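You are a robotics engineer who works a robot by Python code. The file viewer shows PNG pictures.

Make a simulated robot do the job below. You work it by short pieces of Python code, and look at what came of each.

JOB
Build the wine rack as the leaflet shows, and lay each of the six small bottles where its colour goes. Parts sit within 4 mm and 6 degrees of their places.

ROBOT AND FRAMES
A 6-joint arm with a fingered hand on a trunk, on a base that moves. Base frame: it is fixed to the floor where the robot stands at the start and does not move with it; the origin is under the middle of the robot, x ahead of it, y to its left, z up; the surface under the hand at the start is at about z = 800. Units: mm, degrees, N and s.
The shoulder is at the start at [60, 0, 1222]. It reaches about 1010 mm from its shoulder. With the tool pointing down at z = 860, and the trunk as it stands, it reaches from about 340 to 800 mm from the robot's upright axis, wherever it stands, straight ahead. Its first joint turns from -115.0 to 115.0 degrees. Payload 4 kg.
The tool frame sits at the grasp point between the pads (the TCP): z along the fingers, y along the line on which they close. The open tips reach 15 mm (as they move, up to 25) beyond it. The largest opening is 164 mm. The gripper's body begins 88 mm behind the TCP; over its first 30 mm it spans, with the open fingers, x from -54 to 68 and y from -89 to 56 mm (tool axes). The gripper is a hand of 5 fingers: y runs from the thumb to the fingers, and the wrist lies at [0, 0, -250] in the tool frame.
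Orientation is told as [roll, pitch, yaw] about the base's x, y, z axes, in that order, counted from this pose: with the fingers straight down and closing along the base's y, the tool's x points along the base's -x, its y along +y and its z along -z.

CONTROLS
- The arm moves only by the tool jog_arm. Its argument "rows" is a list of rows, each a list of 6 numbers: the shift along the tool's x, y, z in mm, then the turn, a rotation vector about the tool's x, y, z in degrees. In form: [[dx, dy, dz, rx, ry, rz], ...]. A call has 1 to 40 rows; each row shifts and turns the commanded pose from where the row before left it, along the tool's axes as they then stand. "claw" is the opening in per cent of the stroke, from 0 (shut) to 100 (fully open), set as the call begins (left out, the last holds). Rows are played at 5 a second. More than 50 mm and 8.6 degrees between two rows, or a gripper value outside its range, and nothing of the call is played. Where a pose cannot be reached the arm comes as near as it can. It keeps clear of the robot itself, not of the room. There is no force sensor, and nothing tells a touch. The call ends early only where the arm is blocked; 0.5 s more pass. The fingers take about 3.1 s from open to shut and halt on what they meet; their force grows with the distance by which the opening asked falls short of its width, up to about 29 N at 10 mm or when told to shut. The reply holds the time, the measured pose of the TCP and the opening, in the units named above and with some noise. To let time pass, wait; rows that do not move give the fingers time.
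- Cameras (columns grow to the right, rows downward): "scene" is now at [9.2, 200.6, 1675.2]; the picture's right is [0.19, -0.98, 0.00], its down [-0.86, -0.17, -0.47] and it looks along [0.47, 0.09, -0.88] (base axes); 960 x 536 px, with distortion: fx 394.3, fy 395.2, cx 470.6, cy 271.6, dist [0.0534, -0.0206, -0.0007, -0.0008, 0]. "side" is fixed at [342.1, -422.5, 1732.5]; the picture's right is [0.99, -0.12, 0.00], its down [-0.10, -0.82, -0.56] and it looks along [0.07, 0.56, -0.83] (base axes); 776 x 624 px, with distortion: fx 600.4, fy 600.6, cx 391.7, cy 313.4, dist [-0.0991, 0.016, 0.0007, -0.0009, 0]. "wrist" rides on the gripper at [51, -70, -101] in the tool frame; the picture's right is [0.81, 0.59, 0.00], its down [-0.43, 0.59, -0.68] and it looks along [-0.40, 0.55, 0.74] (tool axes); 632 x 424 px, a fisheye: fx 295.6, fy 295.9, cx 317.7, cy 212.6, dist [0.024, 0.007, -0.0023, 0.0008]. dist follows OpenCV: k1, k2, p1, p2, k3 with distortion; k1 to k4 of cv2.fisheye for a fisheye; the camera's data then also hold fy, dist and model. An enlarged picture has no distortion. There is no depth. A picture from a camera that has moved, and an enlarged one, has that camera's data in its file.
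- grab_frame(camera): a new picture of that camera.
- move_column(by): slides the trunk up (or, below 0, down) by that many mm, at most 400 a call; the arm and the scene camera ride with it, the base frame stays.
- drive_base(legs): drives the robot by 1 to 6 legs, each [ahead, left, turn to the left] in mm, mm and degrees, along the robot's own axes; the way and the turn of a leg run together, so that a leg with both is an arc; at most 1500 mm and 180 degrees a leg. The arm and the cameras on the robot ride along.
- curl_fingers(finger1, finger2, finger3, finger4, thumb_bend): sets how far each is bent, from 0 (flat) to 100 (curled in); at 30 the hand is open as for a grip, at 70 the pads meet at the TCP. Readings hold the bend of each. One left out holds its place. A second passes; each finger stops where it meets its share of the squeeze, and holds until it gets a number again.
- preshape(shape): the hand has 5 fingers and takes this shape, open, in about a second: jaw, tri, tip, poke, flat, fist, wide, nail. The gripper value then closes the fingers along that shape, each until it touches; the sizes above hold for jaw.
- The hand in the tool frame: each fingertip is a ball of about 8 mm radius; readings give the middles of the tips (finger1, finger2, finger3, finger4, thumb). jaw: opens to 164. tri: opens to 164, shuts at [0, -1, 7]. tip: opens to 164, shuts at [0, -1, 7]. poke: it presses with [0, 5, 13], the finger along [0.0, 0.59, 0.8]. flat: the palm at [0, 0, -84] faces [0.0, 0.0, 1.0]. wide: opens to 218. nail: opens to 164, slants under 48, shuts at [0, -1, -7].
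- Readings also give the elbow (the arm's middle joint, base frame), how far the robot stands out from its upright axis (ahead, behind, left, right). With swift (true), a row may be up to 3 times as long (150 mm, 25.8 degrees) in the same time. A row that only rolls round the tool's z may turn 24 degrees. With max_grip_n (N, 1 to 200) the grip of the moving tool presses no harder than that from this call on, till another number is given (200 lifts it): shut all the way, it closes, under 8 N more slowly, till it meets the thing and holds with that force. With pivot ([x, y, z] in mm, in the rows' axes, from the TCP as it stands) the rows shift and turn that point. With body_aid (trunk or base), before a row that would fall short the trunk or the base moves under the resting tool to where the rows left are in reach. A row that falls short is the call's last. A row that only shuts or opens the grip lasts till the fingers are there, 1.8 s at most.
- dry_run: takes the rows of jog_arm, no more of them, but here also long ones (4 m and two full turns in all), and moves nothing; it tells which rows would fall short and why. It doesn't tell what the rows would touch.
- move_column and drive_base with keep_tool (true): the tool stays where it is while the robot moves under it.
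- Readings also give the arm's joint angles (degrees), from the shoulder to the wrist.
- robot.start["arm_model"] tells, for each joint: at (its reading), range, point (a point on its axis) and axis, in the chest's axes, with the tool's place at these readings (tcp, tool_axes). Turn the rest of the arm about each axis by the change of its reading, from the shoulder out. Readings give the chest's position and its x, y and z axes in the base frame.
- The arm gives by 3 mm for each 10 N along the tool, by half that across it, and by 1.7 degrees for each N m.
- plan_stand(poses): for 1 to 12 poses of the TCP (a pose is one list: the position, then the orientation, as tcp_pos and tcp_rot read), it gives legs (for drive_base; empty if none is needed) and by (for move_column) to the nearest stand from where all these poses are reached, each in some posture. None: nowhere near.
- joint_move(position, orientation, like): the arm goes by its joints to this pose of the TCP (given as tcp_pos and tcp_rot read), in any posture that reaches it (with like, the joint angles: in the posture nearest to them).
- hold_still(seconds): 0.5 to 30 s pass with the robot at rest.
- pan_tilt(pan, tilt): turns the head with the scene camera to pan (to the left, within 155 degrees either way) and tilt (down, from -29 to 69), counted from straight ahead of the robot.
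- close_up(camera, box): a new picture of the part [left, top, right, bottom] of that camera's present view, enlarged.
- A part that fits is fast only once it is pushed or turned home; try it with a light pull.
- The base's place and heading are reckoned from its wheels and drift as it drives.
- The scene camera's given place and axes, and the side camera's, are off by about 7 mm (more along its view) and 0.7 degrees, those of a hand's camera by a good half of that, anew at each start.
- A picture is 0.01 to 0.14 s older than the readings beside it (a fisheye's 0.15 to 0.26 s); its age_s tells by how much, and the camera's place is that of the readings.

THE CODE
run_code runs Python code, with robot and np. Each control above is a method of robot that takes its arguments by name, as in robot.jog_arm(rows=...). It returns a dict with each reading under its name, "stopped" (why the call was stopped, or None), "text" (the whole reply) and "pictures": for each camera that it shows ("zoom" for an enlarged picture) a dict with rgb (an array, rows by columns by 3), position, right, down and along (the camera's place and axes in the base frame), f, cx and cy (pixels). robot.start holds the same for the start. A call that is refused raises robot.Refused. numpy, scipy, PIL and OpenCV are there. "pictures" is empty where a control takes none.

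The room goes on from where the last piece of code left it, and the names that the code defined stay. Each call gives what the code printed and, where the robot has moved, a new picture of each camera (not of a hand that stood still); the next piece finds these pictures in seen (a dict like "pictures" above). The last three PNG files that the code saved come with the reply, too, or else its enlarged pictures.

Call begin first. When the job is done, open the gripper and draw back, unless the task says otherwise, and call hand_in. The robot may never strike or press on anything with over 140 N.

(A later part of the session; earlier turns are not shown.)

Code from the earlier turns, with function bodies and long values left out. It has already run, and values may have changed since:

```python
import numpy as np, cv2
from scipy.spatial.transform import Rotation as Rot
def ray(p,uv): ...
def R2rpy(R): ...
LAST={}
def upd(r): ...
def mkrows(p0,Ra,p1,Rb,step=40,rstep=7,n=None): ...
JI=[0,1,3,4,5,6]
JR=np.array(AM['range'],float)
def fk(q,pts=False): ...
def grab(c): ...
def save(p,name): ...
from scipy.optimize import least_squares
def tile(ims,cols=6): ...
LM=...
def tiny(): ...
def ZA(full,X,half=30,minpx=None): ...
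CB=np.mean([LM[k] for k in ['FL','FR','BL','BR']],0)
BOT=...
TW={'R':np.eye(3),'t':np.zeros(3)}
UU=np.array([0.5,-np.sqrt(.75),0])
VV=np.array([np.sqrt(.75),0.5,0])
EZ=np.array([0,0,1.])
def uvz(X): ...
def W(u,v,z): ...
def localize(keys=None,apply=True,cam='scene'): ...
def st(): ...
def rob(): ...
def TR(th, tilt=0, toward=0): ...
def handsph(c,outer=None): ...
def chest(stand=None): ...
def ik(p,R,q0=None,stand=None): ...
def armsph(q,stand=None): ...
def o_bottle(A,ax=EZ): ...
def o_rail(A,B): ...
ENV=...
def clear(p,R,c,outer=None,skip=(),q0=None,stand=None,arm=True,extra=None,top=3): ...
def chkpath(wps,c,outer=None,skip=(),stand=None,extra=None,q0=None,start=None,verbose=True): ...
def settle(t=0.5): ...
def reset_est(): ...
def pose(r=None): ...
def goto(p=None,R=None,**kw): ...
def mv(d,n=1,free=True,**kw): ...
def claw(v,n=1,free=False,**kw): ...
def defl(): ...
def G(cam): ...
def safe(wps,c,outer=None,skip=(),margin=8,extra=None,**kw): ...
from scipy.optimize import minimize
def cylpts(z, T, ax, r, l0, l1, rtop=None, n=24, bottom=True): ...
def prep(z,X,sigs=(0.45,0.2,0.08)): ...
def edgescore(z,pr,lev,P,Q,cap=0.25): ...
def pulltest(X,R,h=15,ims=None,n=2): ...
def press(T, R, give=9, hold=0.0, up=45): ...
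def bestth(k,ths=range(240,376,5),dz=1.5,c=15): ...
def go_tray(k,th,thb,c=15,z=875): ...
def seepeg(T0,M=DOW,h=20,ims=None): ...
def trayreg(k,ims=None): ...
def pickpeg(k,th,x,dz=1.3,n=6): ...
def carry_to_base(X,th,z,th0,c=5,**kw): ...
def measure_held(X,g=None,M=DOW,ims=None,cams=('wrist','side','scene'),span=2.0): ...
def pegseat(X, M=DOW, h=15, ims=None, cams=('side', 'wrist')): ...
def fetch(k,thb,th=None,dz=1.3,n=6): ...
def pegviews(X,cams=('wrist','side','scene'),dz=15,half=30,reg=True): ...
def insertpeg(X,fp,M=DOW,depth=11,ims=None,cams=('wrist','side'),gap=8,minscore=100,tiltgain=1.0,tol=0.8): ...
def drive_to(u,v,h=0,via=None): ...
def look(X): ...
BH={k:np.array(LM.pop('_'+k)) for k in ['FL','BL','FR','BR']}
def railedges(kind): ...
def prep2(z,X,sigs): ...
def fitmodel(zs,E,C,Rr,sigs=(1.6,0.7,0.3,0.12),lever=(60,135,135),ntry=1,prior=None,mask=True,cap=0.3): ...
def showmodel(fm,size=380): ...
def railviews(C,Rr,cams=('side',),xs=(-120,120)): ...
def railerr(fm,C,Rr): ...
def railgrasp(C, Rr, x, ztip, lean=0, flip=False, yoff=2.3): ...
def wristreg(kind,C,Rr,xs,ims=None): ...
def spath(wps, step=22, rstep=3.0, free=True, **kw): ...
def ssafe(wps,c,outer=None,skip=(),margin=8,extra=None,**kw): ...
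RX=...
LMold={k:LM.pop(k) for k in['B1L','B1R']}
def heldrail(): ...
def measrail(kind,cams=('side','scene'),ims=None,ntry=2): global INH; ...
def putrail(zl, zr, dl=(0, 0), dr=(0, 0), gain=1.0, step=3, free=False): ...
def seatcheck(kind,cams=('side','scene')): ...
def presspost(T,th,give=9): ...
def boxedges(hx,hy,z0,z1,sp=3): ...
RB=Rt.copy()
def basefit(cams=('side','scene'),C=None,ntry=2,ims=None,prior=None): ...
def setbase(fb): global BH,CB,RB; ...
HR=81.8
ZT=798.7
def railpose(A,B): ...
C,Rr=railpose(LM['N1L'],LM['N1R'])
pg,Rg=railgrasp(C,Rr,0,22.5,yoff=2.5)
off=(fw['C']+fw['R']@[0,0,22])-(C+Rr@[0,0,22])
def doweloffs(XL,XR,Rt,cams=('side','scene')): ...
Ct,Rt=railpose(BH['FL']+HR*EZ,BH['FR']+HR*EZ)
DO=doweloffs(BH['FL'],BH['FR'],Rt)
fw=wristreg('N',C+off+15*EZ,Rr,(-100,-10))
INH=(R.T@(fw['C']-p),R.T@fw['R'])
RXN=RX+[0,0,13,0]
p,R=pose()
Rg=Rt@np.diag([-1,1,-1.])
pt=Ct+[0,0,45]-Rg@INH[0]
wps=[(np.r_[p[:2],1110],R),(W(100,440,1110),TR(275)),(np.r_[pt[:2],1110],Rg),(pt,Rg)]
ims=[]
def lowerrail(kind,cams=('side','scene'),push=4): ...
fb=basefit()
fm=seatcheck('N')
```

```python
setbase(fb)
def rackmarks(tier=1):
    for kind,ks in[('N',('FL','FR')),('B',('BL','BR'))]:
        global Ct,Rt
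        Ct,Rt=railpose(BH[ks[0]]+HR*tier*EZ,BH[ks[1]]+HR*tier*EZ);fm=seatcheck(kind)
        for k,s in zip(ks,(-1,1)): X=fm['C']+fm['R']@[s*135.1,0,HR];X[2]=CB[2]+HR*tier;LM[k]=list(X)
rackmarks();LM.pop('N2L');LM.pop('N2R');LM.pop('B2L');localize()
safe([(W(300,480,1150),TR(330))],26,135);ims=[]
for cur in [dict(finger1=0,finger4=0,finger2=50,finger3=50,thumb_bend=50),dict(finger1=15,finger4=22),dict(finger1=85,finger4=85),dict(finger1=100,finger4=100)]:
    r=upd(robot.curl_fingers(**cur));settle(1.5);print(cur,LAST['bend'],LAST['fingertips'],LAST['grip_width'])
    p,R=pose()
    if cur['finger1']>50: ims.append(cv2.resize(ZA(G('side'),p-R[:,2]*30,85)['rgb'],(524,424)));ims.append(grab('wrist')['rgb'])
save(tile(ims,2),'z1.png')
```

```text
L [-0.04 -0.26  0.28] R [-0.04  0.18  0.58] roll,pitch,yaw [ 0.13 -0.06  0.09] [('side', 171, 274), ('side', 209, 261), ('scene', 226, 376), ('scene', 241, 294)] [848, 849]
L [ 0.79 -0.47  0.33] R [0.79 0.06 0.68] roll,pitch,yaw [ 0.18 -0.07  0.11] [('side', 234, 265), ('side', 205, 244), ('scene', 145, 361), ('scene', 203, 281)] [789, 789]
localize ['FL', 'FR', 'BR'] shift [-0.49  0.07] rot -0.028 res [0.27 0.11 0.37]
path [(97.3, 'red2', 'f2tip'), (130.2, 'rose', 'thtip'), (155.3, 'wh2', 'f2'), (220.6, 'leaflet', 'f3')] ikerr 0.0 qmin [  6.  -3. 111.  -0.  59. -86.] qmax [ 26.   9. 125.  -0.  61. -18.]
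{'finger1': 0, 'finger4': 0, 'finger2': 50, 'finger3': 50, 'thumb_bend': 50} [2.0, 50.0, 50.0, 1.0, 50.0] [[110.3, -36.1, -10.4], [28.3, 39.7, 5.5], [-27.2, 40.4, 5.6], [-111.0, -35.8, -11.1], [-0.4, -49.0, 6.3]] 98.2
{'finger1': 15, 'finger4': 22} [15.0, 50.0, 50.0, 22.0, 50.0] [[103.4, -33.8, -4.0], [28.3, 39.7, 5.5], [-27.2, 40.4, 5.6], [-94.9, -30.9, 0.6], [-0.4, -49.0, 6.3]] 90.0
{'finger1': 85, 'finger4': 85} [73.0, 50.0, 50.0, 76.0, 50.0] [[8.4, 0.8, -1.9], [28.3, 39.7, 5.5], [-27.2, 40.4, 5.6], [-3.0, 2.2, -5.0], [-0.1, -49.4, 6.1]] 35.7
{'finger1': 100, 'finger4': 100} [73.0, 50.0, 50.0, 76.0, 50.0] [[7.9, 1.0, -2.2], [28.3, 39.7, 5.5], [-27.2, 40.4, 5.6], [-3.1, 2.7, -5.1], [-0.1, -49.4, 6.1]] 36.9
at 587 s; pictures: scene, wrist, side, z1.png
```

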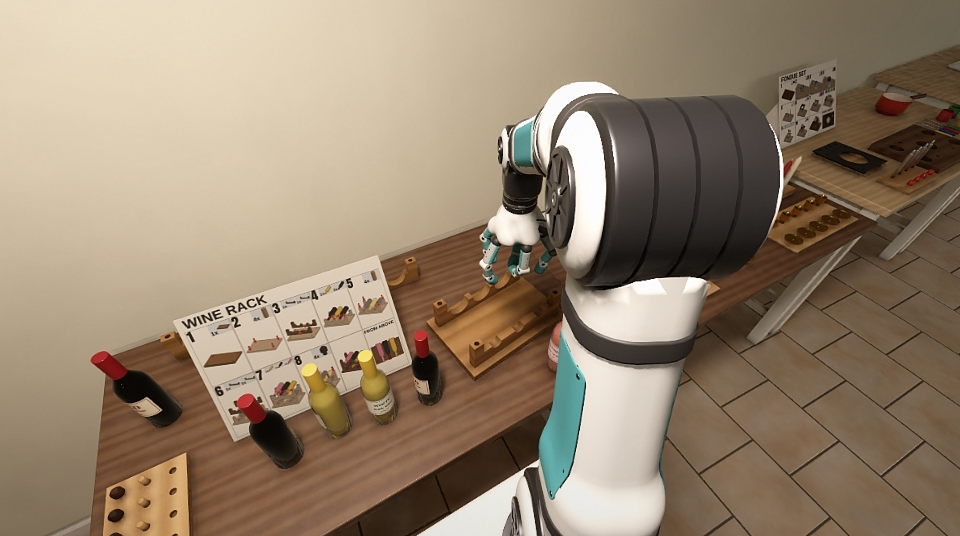

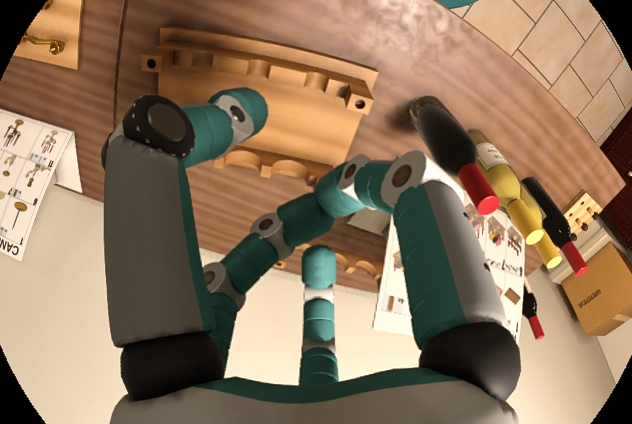

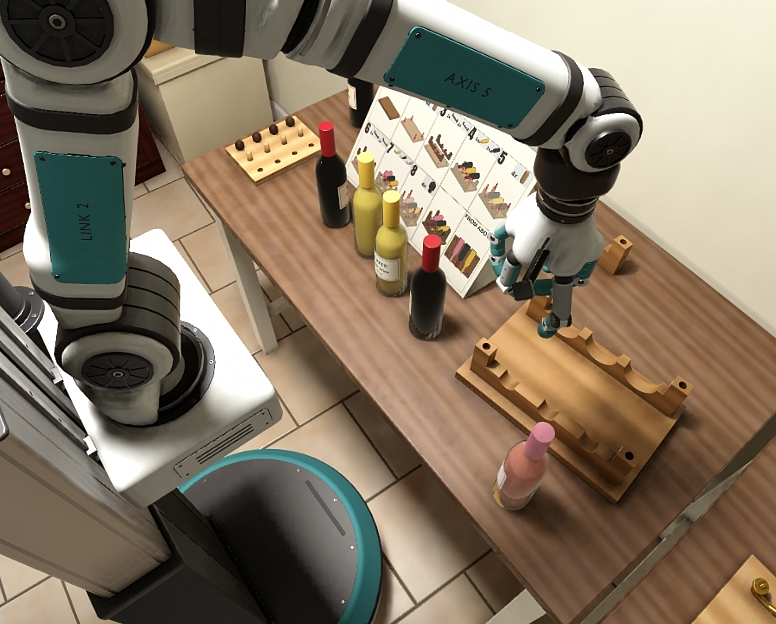

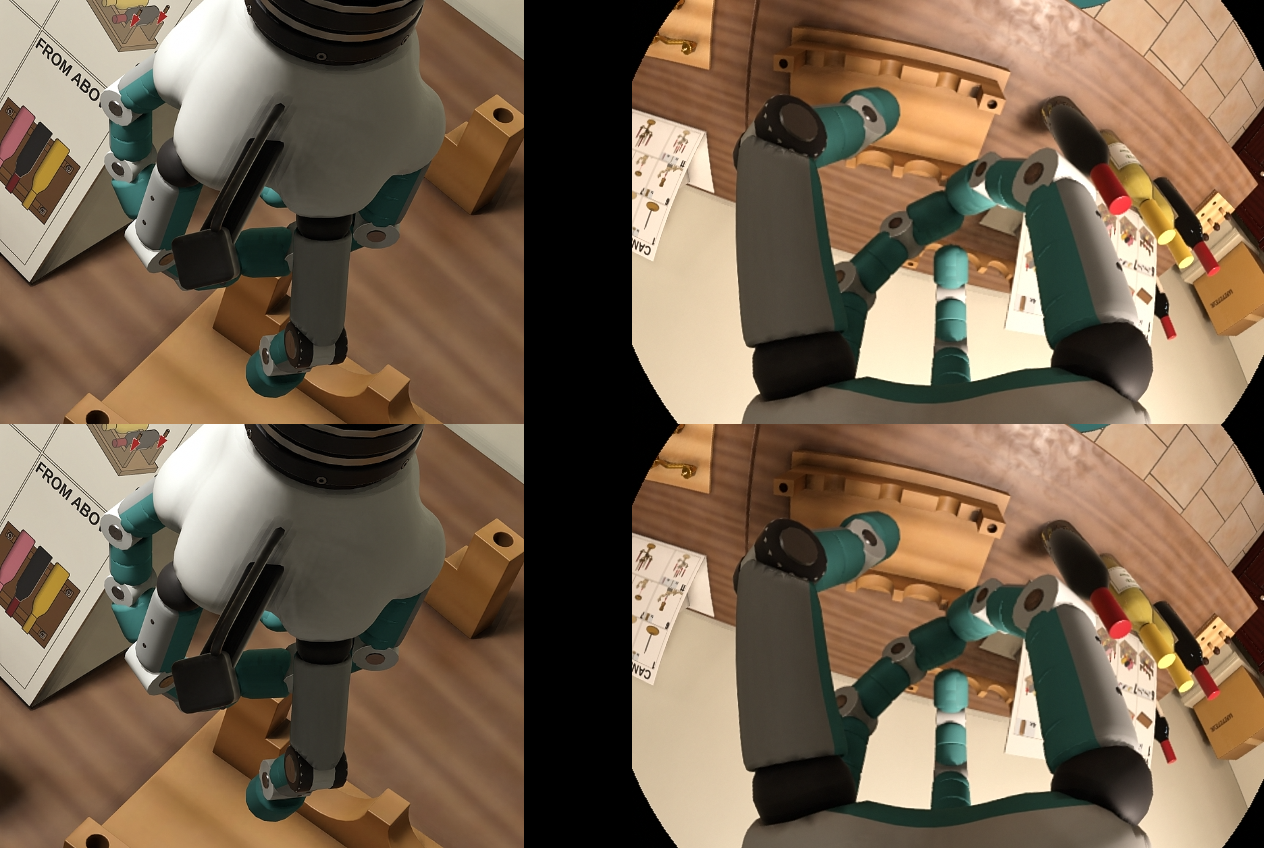

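```python
upd(robot.curl_fingers(finger1=0,finger4=0));settle(2)
upd(robot.curl_fingers(finger1=100));settle(2.5);print(LAST['bend'],LAST['fingertips'])
p,R=pose();w=G('wrist');a=w['rgb']
upd(robot.curl_fingers(finger1=0));settle(2.5);print(LAST['bend'],LAST['fingertips'])
save(a,'z1.png')
```

```text
[99.0, 50.0, 50.0, 1.0, 50.0] [[-18.9, 5.7, -45.4], [28.3, 39.7, 5.5], [-27.2, 40.4, 5.6], [-112.2, -35.9, -11.3], [0.6, -49.4, 6.7]]
[5.0, 50.0, 50.0, 1.0, 50.0] [[110.0, -35.9, -10.0], [28.3, 39.7, 5.5], [-27.2, 40.4, 5.6], [-112.2, -35.9, -11.3], [0.6, -49.4, 6.7]]
at 597 s; pictures: scene, wrist, side, z1.png
```

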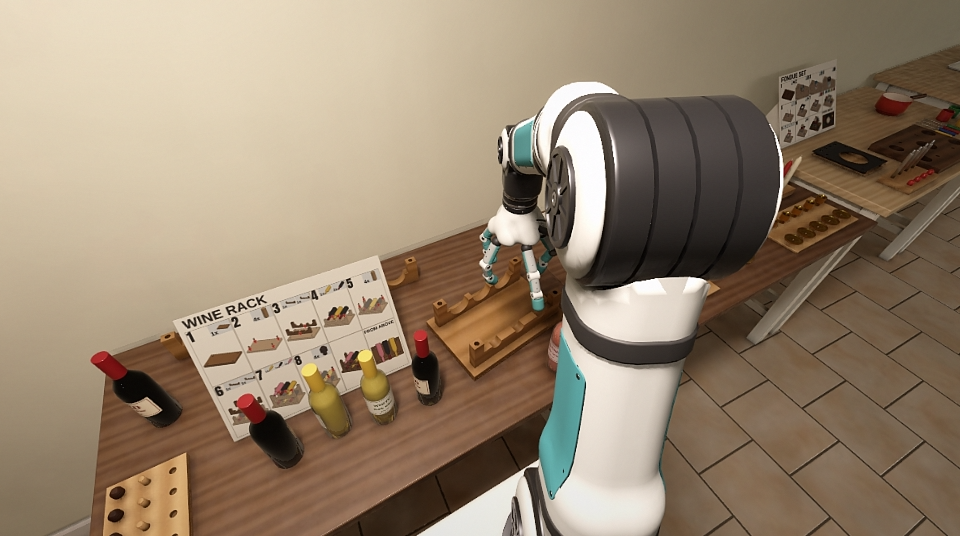

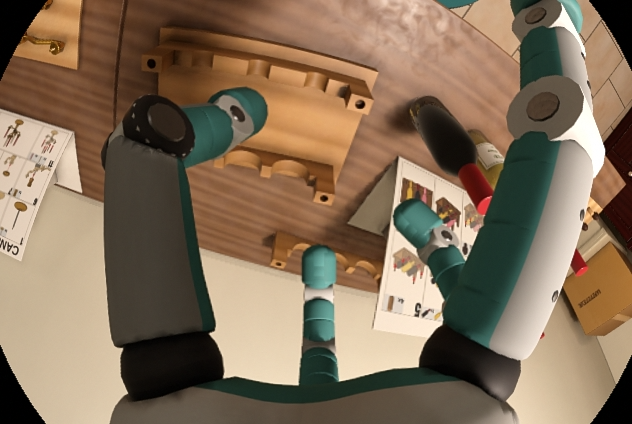

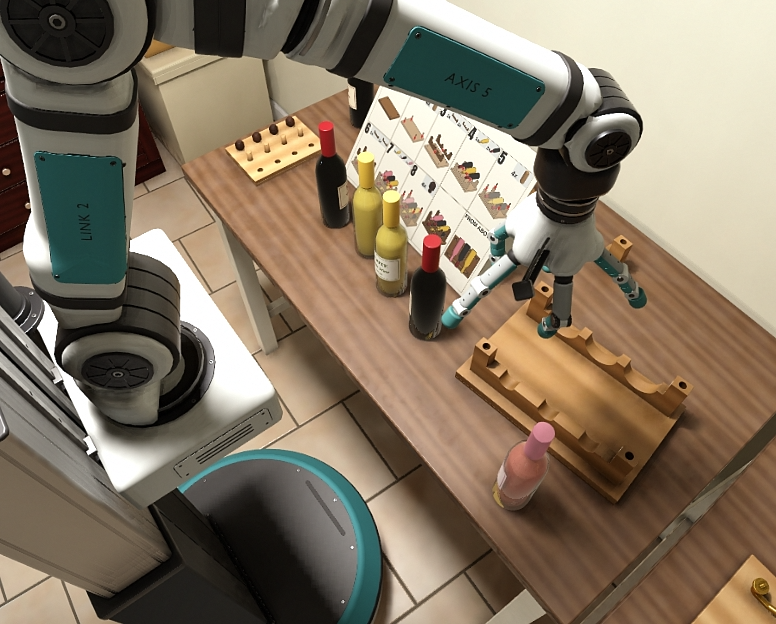

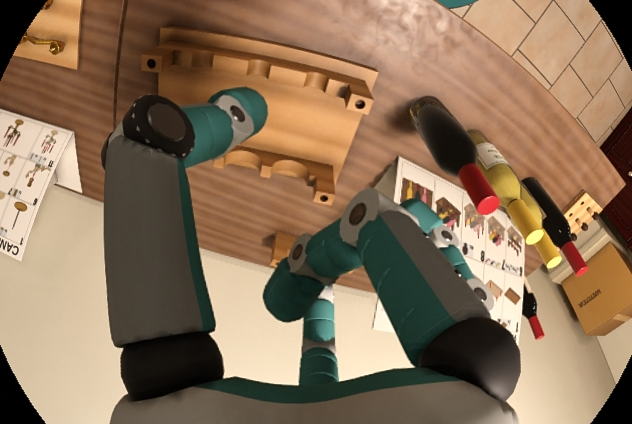

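```python
w=G('wrist');p,R=pose();er=R@[np.cos(np.radians(-18)),np.sin(np.radians(-18)),0];nrm=np.cross(er,R[:,2]);nrm*=np.sign(nrm@(w['position']-p))
for uv in[(360,212),(300,250)]:
    v=ray(w,uv);t=((p+nrm*9-w['position'])@nrm)/(v@nrm);Xk=w['position']+v*t-p;print(round(Xk@er,1),round(Xk@R[:,2],1))
_cl=[-75,-30,0,8,25,50,100,135]
_PIP=np.array([(30,-37),(44,-36),(44,-36),(48,-37),(59,-39),(71,-43),(76,-46),(80,-51)]);_DIP=np.array([(-2,-33),(27,-8),(27,-8),(33,-8),(46,-8),(64,-11),(87,-15),(103,-28)]);_TIP=np.array([(-20,-45),(8,7),(8,7),(14.5,7),(28.5,7),(49,7),(90,7),(118,-10)])
def HC(rt,rf): return dict(f1=135,f4=-75,th=(rt-8)/0.82,f2=(rf-8)/0.82,f3=(rf-8)/0.82)
H_OPEN,H_GRIP,H_REL=HC(48,56),HC(39,40),HC(43,48)
HG=91;BY=-3.0;BZ_=7.0   # grip height on the bottle; bottle axis in the tool frame
def pickpose(k,psi=90):
    a=np.radians(psi);z=UU*np.cos(a)+VV*np.sin(a);R=np.array([EZ,np.cross(z,EZ),z]).T
    return np.r_[BOT[k],ZT+HG]-R@[0,BY,BZ_],R
def slot(i,tier): return CB+RB@[78*i,125,43.5+HR*(tier-1)],-RB[:,1]
def placepose(i,tier,phi):
    A,ax=slot(i,tier);z=Rot.from_rotvec(ax*np.radians(phi)).as_matrix()@-EZ;R=np.array([ax,np.cross(z,ax),z]).T
    return A+ax*HG-R@[0,BY,BZ_],R
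BX=np.array([[x-HG,BY,BZ_,r] for x,r in[(22,32),(50,31),(80,31),(110,31),(135,30),(160,22),(185,15),(205,15),(228,16)]],float)
print(uvz(placepose(0,1,20)[1][:,2]),uvz(placepose(0,1,20)[1]@[0,-1,0]))
E0=dict(ENV)
for k in['red2','wh2','red1']: ENV.pop(k)
for i in(1,0,-1):
    for phi in(0,10,15,20,25,30):
        p_,R_=placepose(i,1,phi);print(i,phi,clear(p_,R_,H_GRIP,arm=False,top=2)[0],clear(p_,R_,H_REL,arm=False,top=2)[0])
    ENV['s%d'%i]=o_bottle(*slot(i,1))
ENV.clear();ENV.update(E0)
```

```text
32.1 -39.7
0.8 -32.6
[ 0.34  0.05 -0.94] [0.93 0.15 0.34]
1 0 [(-0.4, 'N1', 'f1tip'), (1.5, 'B1', 'f3tip')] [(-2.1, 'B1', 'f3tip'), (-0.4, 'N1', 'f1tip')]
1 10 [(-2.2, 'B1', 'f3tip'), (3.1, 'N1', 'f1tip')] [(-6.2, 'B1', 'f3tip'), (3.1, 'N1', 'f1tip')]
1 15 [(-5.3, 'B1', 'f3'), (5.2, 'N1', 'f1tip')] [(-8.6, 'B1', 'f3tip'), (5.2, 'N1', 'f1tip')]
1 20 [(-7.7, 'B1', 'f3'), (7.5, 'N1', 'f1tip')] [(-11.2, 'B1', 'f3'), (7.5, 'N1', 'f1tip')]
1 25 [(-8.3, 'B1', 'f3'), (9.9, 'N1', 'f1tip')] [(-11.9, 'B1', 'f3'), (9.9, 'N1', 'f1tip')]
1 30 [(-9.1, 'B1', 'f3'), (12.6, 'N1', 'f1tip')] [(-12.9, 'B1', 'f3'), (12.6, 'N1', 'f1tip')]
0 0 [(-9.4, 's1', 'th'), (1.5, 'B1', 'f3tip')] [(-11.9, 's1', 'th'), (-2.1, 'B1', 'f3tip')]
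0 10 [(-2.2, 'B1', 'f3tip'), (-1.1, 's1', 'th')] [(-6.2, 'B1', 'f3tip'), (-2.8, 's1', 'th')]
0 15 [(-5.3, 'B1', 'f3'), (3.3, 's1', 'thtip')] [(-8.5, 'B1', 'f3tip'), (0.8, 's1', 'thtip')]
0 20 [(-7.7, 'B1', 'f3'), (6.3, 's1', 'thtip')] [(-11.2, 'B1', 'f3'), (3.7, 's1', 'thtip')]
0 25 [(-8.3, 'B1', 'f3'), (8.9, 's1', 'thtip')] [(-11.8, 'B1', 'f3'), (6.0, 's1', 'thtip')]
0 30 [(-9.1, 'B1', 'f3'), (11.2, 's1', 'thtip')] [(-12.9, 'B1', 'f3'), (8.7, 's1', 'thtip')]
-1 0 [(-10.5, 'B1', 'f3'), (-9.4, 's0', 'th')] [(-12.9, 'B1', 'f3'), (-11.9, 's0', 'th')]
-1 10 [(-11.9, 'B1', 'f3'), (-1.1, 's0', 'th')] [(-15.0, 'B1', 'f3'), (-2.8, 's0', 'th')]
-1 15 [(-14.3, 'B1', 'f3'), (3.3, 's0', 'thtip')] [(-14.7, 'B1', 'f3'), (0.8, 's0', 'thtip')]
-1 20 [(-13.8, 'B1', 'f3'), (6.3, 's0', 'thtip')] [(-13.9, 'B1', 'f3'), (3.7, 's0', 'thtip')]
-1 25 [(-11.9, 'B1', 'f3'), (8.9, 's0', 'thtip')] [(-13.9, 'B1', 'f3'), (6.0, 's0', 'thtip')]
-1 30 [(-11.9, 'B1', 'f3'), (11.2, 's0', 'thtip')] [(-13.9, 'B1', 'f3'), (8.7, 's0', 'thtip')]
at 597 s; pictures: none, as the robot has not moved
```

```python
for HG in(104,108,112,116):
    for k in['red2','wh2','red1']: ENV.pop(k)
    for i in(1,0,-1):
        s=''
        for phi in(12,18,24,30):
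            p_,R_=placepose(i,1,phi);o=clear(p_,R_,H_REL,arm=False,top=2)[0];s+=' | %d %s'%(phi,[(a,b,c) for a,b,c in o])
        print(HG,i,s.replace("'",""))
        ENV['s%d'%i]=o_bottle(*slot(i,1))
    ENV.clear();ENV.update(E0)
```

```text
104 1  | 12 [(3.0, B1, f3), (3.9, N1, f1tip)] | 18 [(1.2, B1, f3), (6.5, N1, f1tip)] | 24 [(0.2, B1, f3), (9.4, N1, f1tip)] | 30 [(-0.9, B1, f3), (12.6, N1, f1tip)]
104 0  | 12 [(-1.3, s1, thtip), (3.0, B1, f3)] | 18 [(1.2, B1, f3), (2.5, s1, thtip)] | 24 [(0.2, B1, f3), (5.5, s1, thtip)] | 30 [(-0.9, B1, f3), (8.7, s1, thtip)]
104 -1  | 12 [(-4.1, B1, f3), (-1.3, s0, thtip)] | 18 [(-4.1, B1, f3), (2.5, s0, thtip)] | 24 [(-3.4, B1, f3), (5.5, s0, thtip)] | 30 [(-2.6, B1, f3), (8.7, s0, thtip)]
108 1  | 12 [(4.6, N1, f1tip), (6.6, B1, f3)] | 18 [(5.2, B1, f3), (7.1, N1, f1tip)] | 24 [(4.2, B1, f3), (9.9, N1, f1tip)] | 30 [(3.1, B1, f3), (13.0, N1, f1tip)]
108 0  | 12 [(-1.3, s1, thtip), (6.6, B1, f3)] | 18 [(2.5, s1, thtip), (5.2, B1, f3)] | 24 [(4.2, B1, f3), (5.5, s1, thtip)] | 30 [(3.1, B1, f3), (8.7, s1, thtip)]
108 -1  | 12 [(-1.3, s0, thtip), (-0.1, B1, f3)] | 18 [(-0.1, B1, f3), (2.5, s0, thtip)] | 24 [(0.3, B1, f3), (5.5, s0, thtip)] | 30 [(0.9, B1, f3), (8.7, s0, thtip)]
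112 1  | 12 [(6.3, N1, f1tip), (10.3, B1, f3)] | 18 [(8.6, N1, f1tip), (9.2, B1, f3)] | 24 [(8.1, B1, f3), (11.2, N1, f1tip)] | 30 [(7.1, B1, f3), (13.6, base, f2tip)]
112 0  | 12 [(-1.3, s1, thtip), (10.3, B1, f3)] | 18 [(2.5, s1, thtip), (9.2, B1, f3)] | 24 [(5.5, s1, thtip), (8.2, B1, f3)] | 30 [(7.1, B1, f3), (8.7, s1, thtip)]
112 -1  | 12 [(-1.3, s0, thtip), (3.9, B1, f3)] | 18 [(2.5, s0, thtip), (3.9, B1, f3)] | 24 [(4.2, B1, f3), (5.5, s0, thtip)] | 30 [(4.7, B1, f3), (8.7, s0, thtip)]
116 1  | 12 [(8.3, N1, f1tip), (14.1, B1, f3)] | 18 [(10.8, N1, f1tip), (13.2, B1, f3)] | 24 [(12.1, B1, f3), (13.1, N1, f1tip)] | 30 [(11.0, B1, f3), (13.6, base, f2tip)]
116 0  | 12 [(-1.3, s1, thtip), (14.1, B1, f3)] | 18 [(2.5, s1, thtip), (13.2, B1, f3)] | 24 [(5.5, s1, thtip), (12.2, B1, f3)] | 30 [(8.7, s1, thtip), (11.1, B1, f3)]
116 -1  | 12 [(-1.3, s0, thtip), (7.9, B1, f3)] | 18 [(2.5, s0, thtip), (7.9, B1, f3)] | 24 [(5.5, s0, thtip), (8.2, B1, f3)] | 30 [(8.5, B1, f3), (8.7, s0, thtip)]
at 597 s; pictures: none, as the robot has not moved
```

```python
def mkBX(): return np.array([[x-HG,BY,BZ_,r] for x,r in[(28,31),(55,30.5),(82,30.5),(110,30.5),(135,29),(160,22),(185,15),(205,15),(226,15)]],float)
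def chestclear(p,R,q,stand,c,extra=None):
    S,N=handsph(c)
    if extra is not None: S=np.vstack([S,extra])
    S=np.c_[S[:,:3]@R.T+p,S[:,3]];A,_=armsph(q,stand);S=np.vstack([S,A[:10]]);cp,cR=chest(stand);L=(S[:,:3]-cp)@cR
    d=np.abs(L-[50,48,-150])-[112,160,50];return (np.linalg.norm(np.maximum(d,0),axis=1)+np.minimum(d.max(1),0)-S[:,3]).min()
def bottlepath(k,i,tier,psi=90,phi=24,zc=1120):
    pg,Rg=pickpose(k,psi);pp,Rp=placepose(i,tier,phi);z=Rg[:,2];th0=psi+90
    mid=W(uvz(pp)[0]-40,uvz(pp)[1]-60,zc)
    a=[(pg-z*110+[0,0,20],Rg),(pg-z*70,Rg),(pg,Rg)]
    Rh=Rot.from_rotvec(Rg[:,1]*np.radians(-45)).as_matrix()@Rg
    b=[(pg+[0,0,25],Rg),(pg-z*40+[0,0,130],Rg),(pg-z*30+[0,0,260],Rh),(mid,TR(th0+30)),(mid,TR(290)),(mid,TR(369)),(np.r_[pp[:2],zc-60],Rp),(pp+[0,0,60],Rp)]
    return a,b,(pp,Rp)
def evalstand(stand,wps,start,q0=None):
    cp,cR=chest(stand);p0,Ra=start;d=cR.T@(p0-Ra[:,2]*250-cp)
    q=np.array([-np.degrees(np.arctan2(d[1],d[0]-60)),40,0,120,0,-60,90.]) if q0 is None else q0
    q,e=ik(p0,Ra,q,stand);Q=[q];emax=e;cm=999
    for p1,Rb in wps:
        rv=Rot.from_matrix(Ra.T@Rb).as_rotvec();n=max(1,int(np.ceil(max(np.linalg.norm(p1-p0)/80,np.degrees(np.linalg.norm(rv))/15))))
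        for t in np.linspace(0,1,n+1)[1:]:
            pp_,RR=p0+(p1-p0)*t,Ra@Rot.from_rotvec(rv*t).as_matrix();q,e=ik(pp_,RR,q,stand);Q.append(q);emax=max(emax,e);cm=min(cm,chestclear(pp_,RR,q,stand,H_GRIP,BX))
            if e>5: return e,cm,np.array(Q)
        p0,Ra=p1,Rb
    return emax,cm,np.array(Q)
HG=108;BX=mkBX()
a,b,pl=bottlepath('red2',1,1);print(uvz(b[2][1][:,2]))
for stand in [(u,v,0,z) for u in(100,220) for v in(-280,-180,-100) for z in(1022,1122,1222)]:
    e,cm,Q=evalstand(stand,a[1:]+b[:2],a[0]);e2,cm2,Q2=evalstand(stand,b[2:]+[pl],b[1],Q[-1])
    print(stand,'pick',round(e),round(cm),Q[2][JI].round(),'rest',round(e2),round(cm2),len(Q2),Q2[-1][JI].round())
```

```text
[ 0.    0.71 -0.71]
(100, -280, 0, 1022) pick 0 215 [ -1.  41. 115.   1. -67.  90.] rest 48 307 8 [17. 50. 27.  5. 81. 51.]
Traceback (most recent call last):
  File "code79", line 30, in <module>
    print(stand,'pick',round(e),round(cm),Q[2][JI].round(),'rest',round(e2),round(cm2),len(Q2),Q2[-1][JI].round())
                                          ~^^^
IndexError: index 2 is out of bounds for axis 0 with size 2
at 597 s; pictures: none, as the robot has not moved
```

```python
def psiscan(k,gone=()):
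    out=[]
    for psi in range(60,151,10):
        pg,Rg=pickpose(k,psi);m=min(clear(pg-Rg[:,2]*d,Rg,H_OPEN,arm=False,skip=(k,)+tuple(gone),top=1)[0][0] for d in(0,25,50,80,110));out.append((psi,)+m)
    print(k,out)
psiscan('red2');psiscan('wh2',('red2',));psiscan('red1',('red2','wh2'))
def tryst(k,i,tier,stand,psi,zlo,zhi=1222):
    pg,Rg=pickpose(k,psi);z=Rg[:,2];s1=stand+(zlo,);s2=stand+(zhi,)
    e,cm,Q=evalstand(s1,[(pg,Rg),(pg+[0,0,25],Rg)],(pg-z*100,Rg));pp,Rp=placepose(i,tier,24)
    q,e2=ik(pp,Rp,[10,50,0,80,0,50,-100],s2);q3,e3=ik(pp+[0,0,200],Rp,q,s2)
    print(k,stand,psi,zlo,'pick',round(e),round(cm),Q[0][JI].round(),Q[-1][JI].round(),'place',round(e2),round(e3),q[JI].round(),q3[JI].round())
for stand in[(220,-120,0),(220,-170,0),(330,-80,0),(400,-50,0)]:
    for psi in(90,110):
        tryst('red2',1,1,stand,psi,922)
```

```text
red2 [(60, -6.4, 'wh2', 'th'), (70, 4.6, 'wh2', 'th'), (80, 12.8, 'wh2', 'th'), (90, 19.0, 'wh2', 'th'), (100, 27.5, 'wh2', 'th'), (110, 35.6, 'wh2', 'thtip'), (120, 36.7, 'N1', 'f3'), (130, 23.1, 'N1', 'f3'), (140, 7.4, 'N1', 'f3'), (150, -7.1, 'N1', 'f3')]
wh2 [(60, -6.4, 'wh1', 'th'), (70, 1.4, 'wh1', 'th'), (80, 7.6, 'wh1', 'th'), (90, 16.2, 'wh1', 'th'), (100, 24.2, 'wh1', 'thtip'), (110, 29.7, 'wh1', 'thtip'), (120, 36.5, 'wh1', 'thtip'), (130, 43.9, 'wh1', 'thtip'), (140, 51.7, 'wh1', 'thtip'), (150, 53.0, 'table', 'palm')]
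red1 [(60, 36.5, 'wh1', 'f2tip'), (70, 30.2, 'wh1', 'f2tip'), (80, 25.6, 'wh1', 'f2tip'), (90, 18.6, 'wh1', 'f2'), (100, 12.4, 'wh1', 'f2'), (110, 6.9, 'wh1', 'f2'), (120, -2.7, 'wh1', 'f3'), (130, -10.6, 'wh1', 'f3'), (140, -24.8, 'wh1', 'f3'), (150, -37.8, 'wh1', 'f3')]
red2 (220, -120, 0) 90 922 pick 13 113 [-39.  11. 147.  50. -77.  74.] [-28.  10. 147.  32. -71.  78.] place 0 0 [  8.  69.  59. -31.  49. -87.] [  8.  51.  61. -26.  63. -96.]
red2 (220, -120, 0) 110 922 pick 23 130 [ 10.  13. 147. -42. -77. 103.] [ -2.  11. 147. -22. -70.  98.] place 0 0 [  8.  69.  59. -31.  49. -87.] [  8.  51.  61. -26.  63. -96.]
red2 (220, -170, 0) 90 922 pick 13 158 [-28.  10. 147.  32. -71.  78.] [-20.  14. 134.  23. -60.  78.] place 0 0 [  8.  81.  34. -27.  60. -94.] [   8.   64.   39.  -24.   72. -100.]
red2 (220, -170, 0) 110 922 pick 20 176 [  2.  11. 147. -26. -70. 100.] [ -6.  14. 135. -17. -59.  99.] place 0 0 [  8.  81.  34. -27.  60. -94.] [   8.   64.   39.  -24.   72. -100.]
red2 (330, -80, 0) 90 922 pick 7 82 [-57.  10. 147.  60. -78.  70.] [-42.  12. 138.  46. -68.  68.] place 0 0 [ -1.  61.  74. -34.  46. -74.] [ -1.  42.  76. -28.  61. -85.]
red2 (330, -80, 0) 110 922 pick 30 96 [-44.  15. 147.  36. -80.  80.] [-32.  11. 147.  15. -70.  84.] place 0 0 [ -1.  61.  74. -34.  46. -74.] [ -1.  42.  76. -28.  61. -85.]
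red2 (400, -50, 0) 90 922 pick 0 93 [-67.  14. 141.  69. -80.  66.] [-53.  15. 132.  58. -71.  63.] place 0 0 [ -7.  58.  81. -35.  46. -66.] [ -7.  38.  83. -28.  61. -77.]
red2 (400, -50, 0) 110 922 pick 11 72 [-57.  11. 147.  47. -76.  74.] [-46.  10. 147.  30. -70.  79.] place 0 0 [ -7.  58.  81. -35.  46. -66.] [ -7.  38.  83. -28.  61. -77.]
at 597 s; pictures: none, as the robot has not moved
```

```python
def column(by):
    z0=LAST['chest position'][2];r=upd(robot.move_column(by=float(by)));settle();reset_est();return r
def bend(r): return 70-(r-8)/82*40
def curl(t=1.0,**kw):
    r=upd(robot.curl_fingers(**{k:float(v) for k,v in kw.items()}));settle(t);print('bend',LAST['bend'],'tips',LAST['fingertips'])
def TRh(psi,pitch):
    a=np.radians(psi);z=UU*np.cos(a)+VV*np.sin(a);R=np.array([EZ,np.cross(z,EZ),z]).T
    return Rot.from_rotvec(R[:,1]*np.radians(-pitch)).as_matrix()@R
ZLO=1000
def standfor(k,psi,D=750):
    u,v,_=uvz(np.r_[BOT[k],0]);a=np.radians(psi)
    return u-D*np.cos(a),v-(D-60)*np.sin(a)-60
def to_pregrasp(k,psi,thnow):
    pg,Rg=pickpose(k,psi);z=Rg[:,2];dz=LAST['chest position'][2]-ZLO;pre=pg-z*120+[0,0,10]
    p,R=pose();hi=pre+[0,0,dz];m=np.r_[(pre-z*20)[:2],max(hi[2],1120)];th1=psi+90
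    wps=[(m,TR(thnow+(th1-thnow)*0.5)),(m,TR(th1)),(m,TRh(psi,45)),(hi,Rg)]
    safe(wps,H_OPEN,rstep=8);column(-dz);return pg,Rg
curl(2.5,finger1=0,finger4=100,finger2=bend(56),finger3=bend(56),thumb_bend=bend(48))
psi=97;u,v=standfor('red2',psi);u-=60*np.cos(np.radians(psi))*-1;print(u,v)
drive_to(u,v);look(W(300,620,880));
goto(W(u,300,1160),TR(300));localize();print(rob())
pg,Rg=to_pregrasp('red2',psi,300);st();tiny()
```

```text
bend [5.0, 46.0, 46.0, 99.0, 50.0] tips [[110.0, -35.9, -10.0], [33.5, 45.7, 7.0], [-33.4, 46.3, 5.4], [19.8, 6.1, -46.3], [0.6, -49.4, 6.7]]
178.18943754247022 -250.47157275414702
robot (array([ 179.05, -253.36]), np.float64(-0.23372368882622752)) None
localize ['B2R', 'FL', 'BL', 'BR'] shift [1.47 3.83] rot 0.115 res [0.25 0.35 0.18 0.34]
(array([ 178.26, -250.33]), np.float64(-0.11912234128207189))
path [(104.0, 'red2', 'f1tip'), (120.6, 'wh2', 'f1tip'), (184.3, 'wh1', 'f1tip'), (229.4, 'N1', 'f3')] ikerr 28.1 qmin [ -7.   2.  96.  -0.   0. -86.] qmax [  1.  25. 143. 164.  77.  90.]
Traceback (most recent call last):
  File "code81", line 23, in <module>
    pg,Rg=to_pregrasp('red2',psi,300);st();tiny()
          ~~~~~~~~~~~^^^^^^^^^^^^^^^^
  File "code81", line 18, in to_pregrasp
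    safe(wps,H_OPEN,rstep=8);column(-dz);return pg,Rg
    ~~~~^^^^^^^^^^^^^^^^^^^^
RuntimeError: unsafe path
at 608 s; pictures: scene, wrist, side, 1449_zoom.png, 1450_zoom.png, 1451_zoom.png
```

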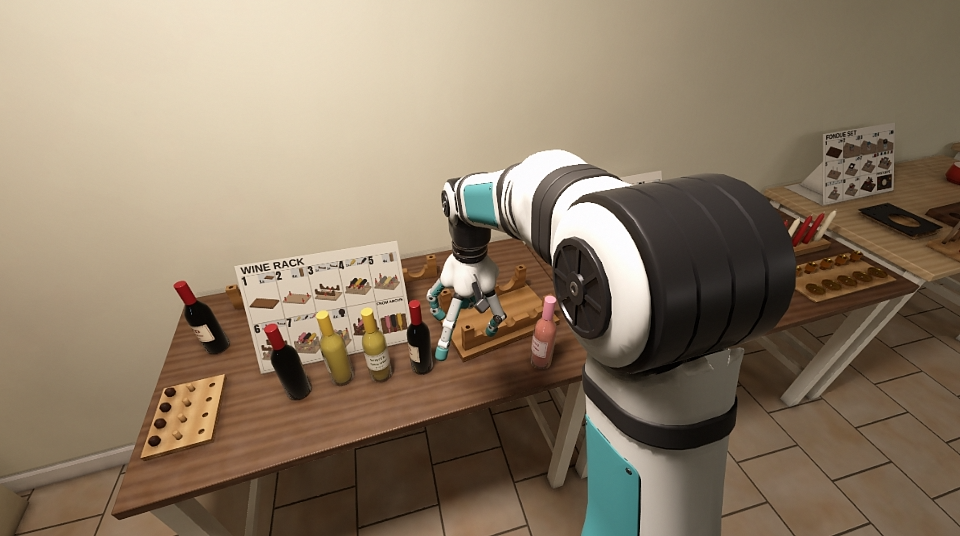

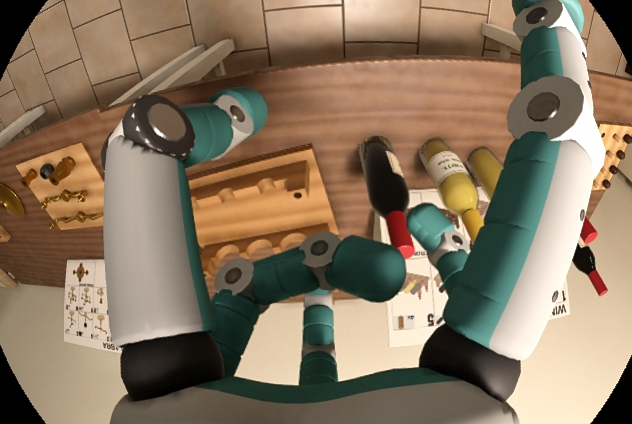

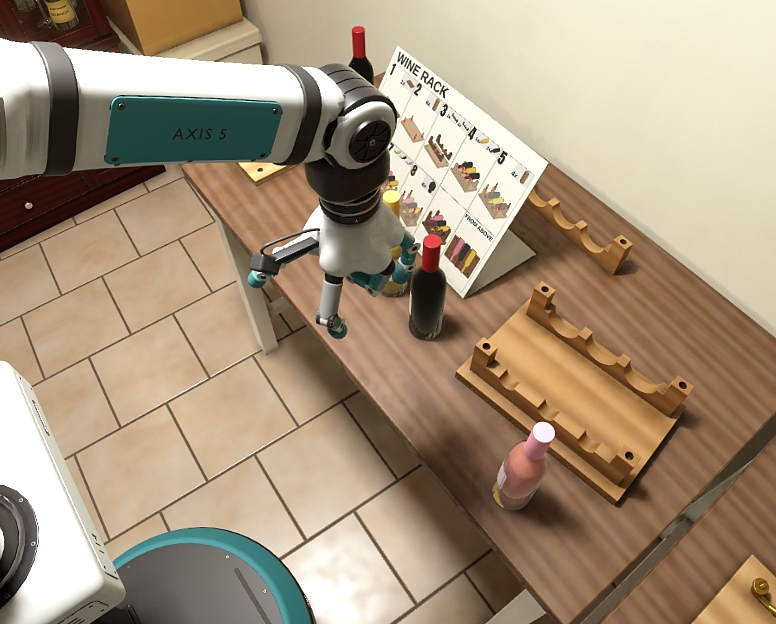

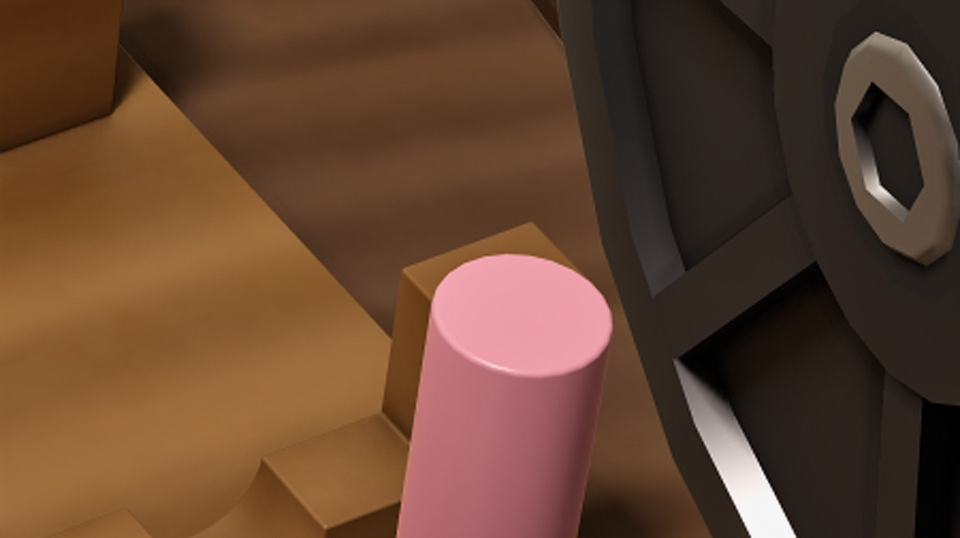

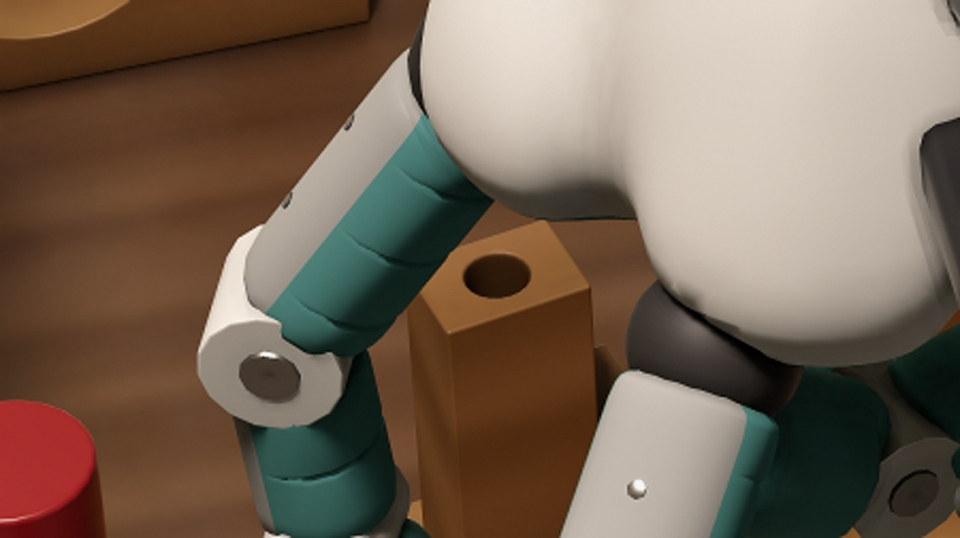

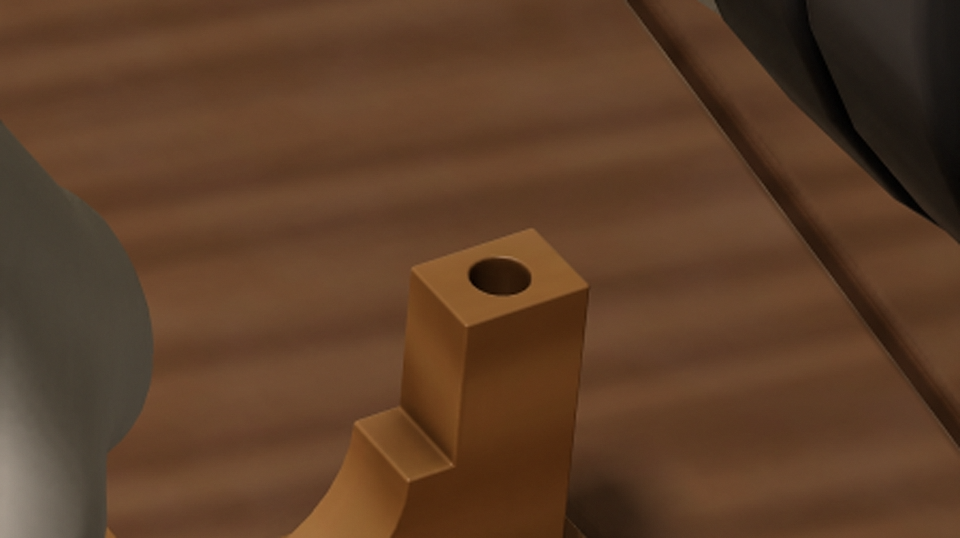

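```python
def ik(p,R,q0=None,stand=None):
    cp,cR=chest(stand);pl=cR.T@(np.array(p)-cp);Rl=cR.T@R
    q=np.array(q0 if q0 is not None else LAST['joint angles'],float);lo,hi=JR[JI,0],JR[JI,1];x0=np.clip(q[JI],lo+1e-3,hi-1e-3)
    def f(x):
        qq=q.copy();qq[JI]=x;a,b=fk(qq);return np.r_[a-pl,200*Rot.from_matrix(b.T@Rl).as_rotvec(),0.1*(x[3]-x0[3])]
    s=least_squares(f,x0,bounds=(lo,hi),xtol=1e-4,ftol=1e-6,max_nfev=60)
    q[JI]=s.x;return q,float(np.linalg.norm(s.fun[:6]))
def dry(wps,step=40,rstep=7):
    p0,Ra=pose();rows=[]
    for p1,Rb in wps: p1=np.array(p1,float);rows+=mkrows(p0,Ra,p1,Rb,step,rstep);p0,Ra=p1,Rb
    r=robot.dry_run(rows=rows[:40]);print(len(rows),r['text']);return r
pg,Rg=pickpose('red2',psi);z=Rg[:,2];dz=LAST['chest position'][2]-ZLO;pre=pg-z*120+[0,0,10];hi=pre+[0,0,dz];m=np.r_[(pre-z*20)[:2],1140]
safe([(m,TR(243)),(m,TR(psi+90))],H_OPEN,rstep=8);st()
wps=[(m,TRh(psi,45)),(hi,Rg)];chkpath(wps,H_OPEN);r=dry(wps);tiny()
```

```text
path [(106.2, 'red2', 'f1tip'), (122.5, 'wh2', 'f1tip'), (185.6, 'wh1', 'f1tip'), (240.3, 'rose', 'f3tip')] ikerr 0.0 qmin [ -7.  14.  96.  -0.  63. -19.] qmax [ -2.  21. 103.   0.  63.  90.]
t 611.2 tcp [ 359.61   74.54 1140.27] uvz [ 115.25  348.7  1140.27] rpy [   0.1    -0.03 -143.04] w 98.0 J [-6.9, 20.5, 0.0, 96.2, -0.2, 63.2, 90.0]
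path [(123.3, 'red2', 'f3tip'), (143.8, 'wh2', 'f1tip'), (215.1, 'wh1', 'f1tip'), (229.4, 'N1', 'f3')] ikerr 0.4 qmin [ -7.   1. 104.  -1. -78.  89.] qmax [ -7.  25. 144.   1.  52.  91.]
14 would fall short: row 8 (row 8: the arm can't take that pose from this posture; short by 3.0 mm and 7.0 degrees; another posture of the arm reaches the last pose; with body_aid the robot looks for a place from which the rows are in reach)
fingertips at the last pose, as now bent (base frame): [[346.0, 103.0, 1249.0], [408.0, 47.0, 1171.0], [408.0, 47.0, 1105.0], [342.0, 47.0, 1158.0], [352.0, 124.0, 1138.0]]
at 611 s; pictures: scene, wrist, side, t.png
```

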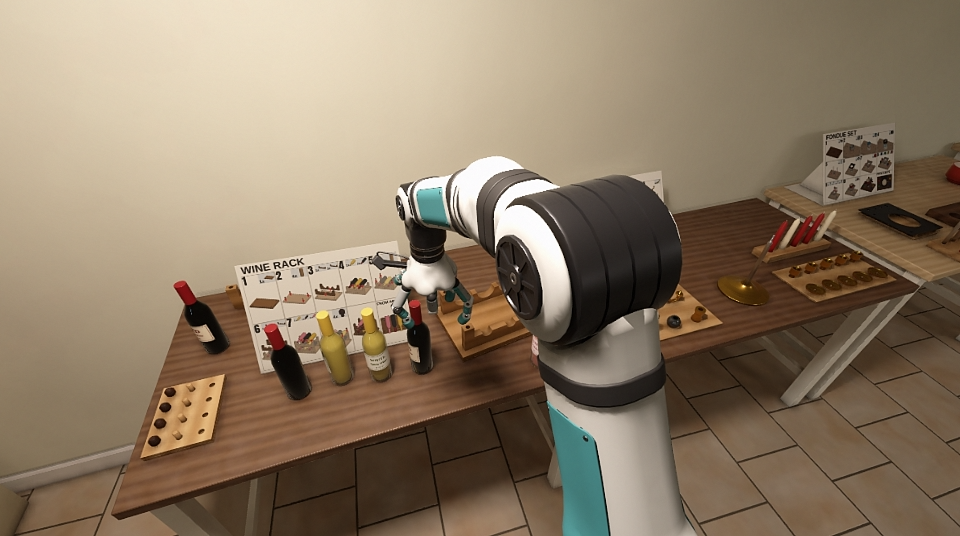

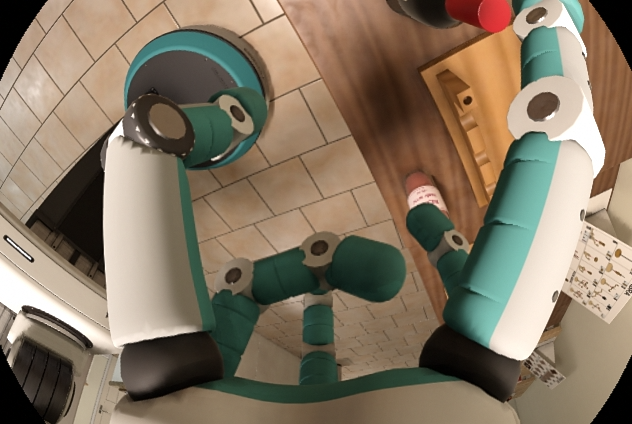

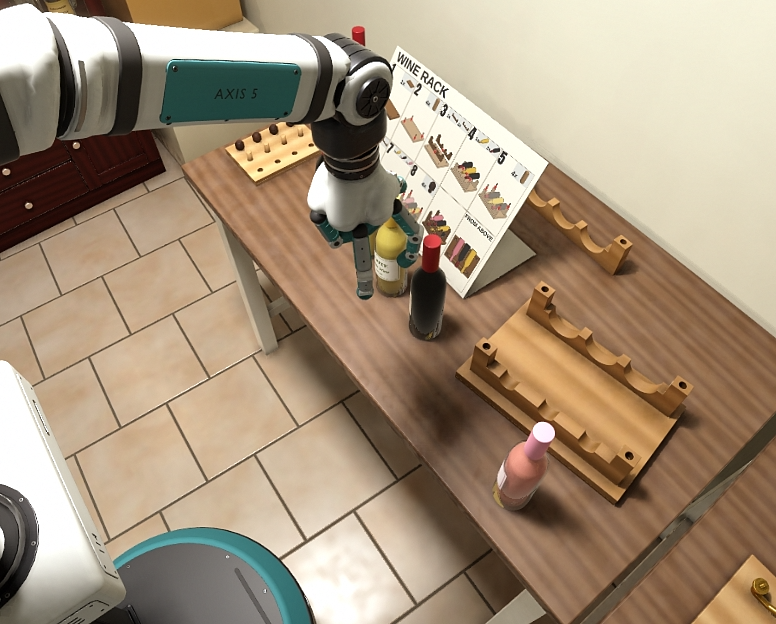

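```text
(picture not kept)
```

```python
def jmove(p,R,like):
    po=TW['R'].T@(np.array(p)-TW['t']);Ro=TW['R'].T@R;t0=LAST['time_s']
    r=upd(robot.joint_move(position=[float(x) for x in po],orientation=[float(x) for x in R2rpy(Ro)],like=[float(x) for x in like]))
    print('joint_move took',round(LAST['time_s']-t0,1),LAST['joint angles']);settle();reset_est()
def pitchfor(m,psi,j6):
    best=None
    for pit in np.arange(10,80,1.0):
        d=np.array(m)-TRh(psi,pit)[:,2]*250;q,e=ik(m,TRh(psi,pit),[LAST['joint angles'][0],10,0,120,0,j6,90])
        if e<3 and (best is None or abs(q[5]-j6)<best[0]): best=(abs(q[5]-j6),pit,q)
    return best[1],best[2]
def radial(m):
    cp,cR=chest();d=uvz(np.array(m)-(cp+cR@[58.8,-1.4,0]));return np.degrees(np.arctan2(d[1],d[0]))
ps=radial(m);p1,q1=pitchfor(m,ps,14);p2,q2=pitchfor(m,ps,-14);print(ps,p1,q1,p2,q2)
safe([(m,TRh(ps,p1))],H_OPEN);st()
jmove(m,TRh(ps,p2),q2);st()
wps=[(hi,Rg)];dry(wps);safe(wps,H_OPEN);st()
column(-dz);st();tiny()
```

```text
96.81893087828297 54.0 [ -6.95   3.03   0.   126.82  -0.07  14.13  90.08] 36.0 [ -6.95   1.63   0.   138.59   0.07 -14.24  89.94]
path [(123.6, 'red2', 'f1tip'), (143.8, 'wh2', 'f1tip'), (215.1, 'wh1', 'f1tip'), (250.3, 'rose', 'f3')] ikerr 0.0 qmin [ -7.   3. 104.  -0.  14.  90.] qmax [ -7.  15. 127.  -0.  52.  90.]
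t 612.8 tcp [ 359.75   75.04 1140.15] uvz [ 114.89  349.08 1140.15] rpy [  -0.05   36.1  -143.19] w 98.0 J [-6.5, 2.8, 0.0, 127.1, 1.9, 13.8, 87.9]
joint_move took 1.5 [-6.7, 1.6, 0.0, 138.7, -0.5, -14.3, 90.5]
t 614.8 tcp [ 359.7    75.25 1141.1 ] uvz [ 114.68  349.14 1141.1 ] rpy [   0.     53.9  -143.22] w 98.0 J [-6.8, 1.6, 0.0, 138.6, -0.5, -14.1, 90.4]
6 every row is in reach
fingertips at the last pose, as now bent (base frame): [[346.0, 103.0, 1248.0], [408.0, 47.0, 1170.0], [408.0, 47.0, 1104.0], [341.0, 47.0, 1157.0], [352.0, 123.0, 1137.0]]
path [(123.3, 'red2', 'f3tip'), (163.7, 'wh2', 'thtip'), (229.4, 'N1', 'f3'), (234.5, 'rose', 'f3')] ikerr 0.0 qmin [ -7.   5. 142.  -0. -78.  90.] qmax [ -7.  25. 144.  -0. -30.  90.]
t 616.4 tcp [ 375.61   87.5  1137.65] uvz [ 112.03  369.04 1137.65] rpy [-128.83   89.9    88.11] w 98.0 J [-6.8, 25.3, 0.0, 142.6, -0.2, -78.1, 90.2]
t 620.1 tcp [375.85  86.23 915.7 ] uvz [113.24 368.61 915.7 ] rpy [-121.1    89.9    95.88] w 98.0 J [-6.7, 25.6, 0.0, 142.5, -0.2, -78.3, 90.2]
at 620 s; pictures: scene, wrist, side, t.png
```

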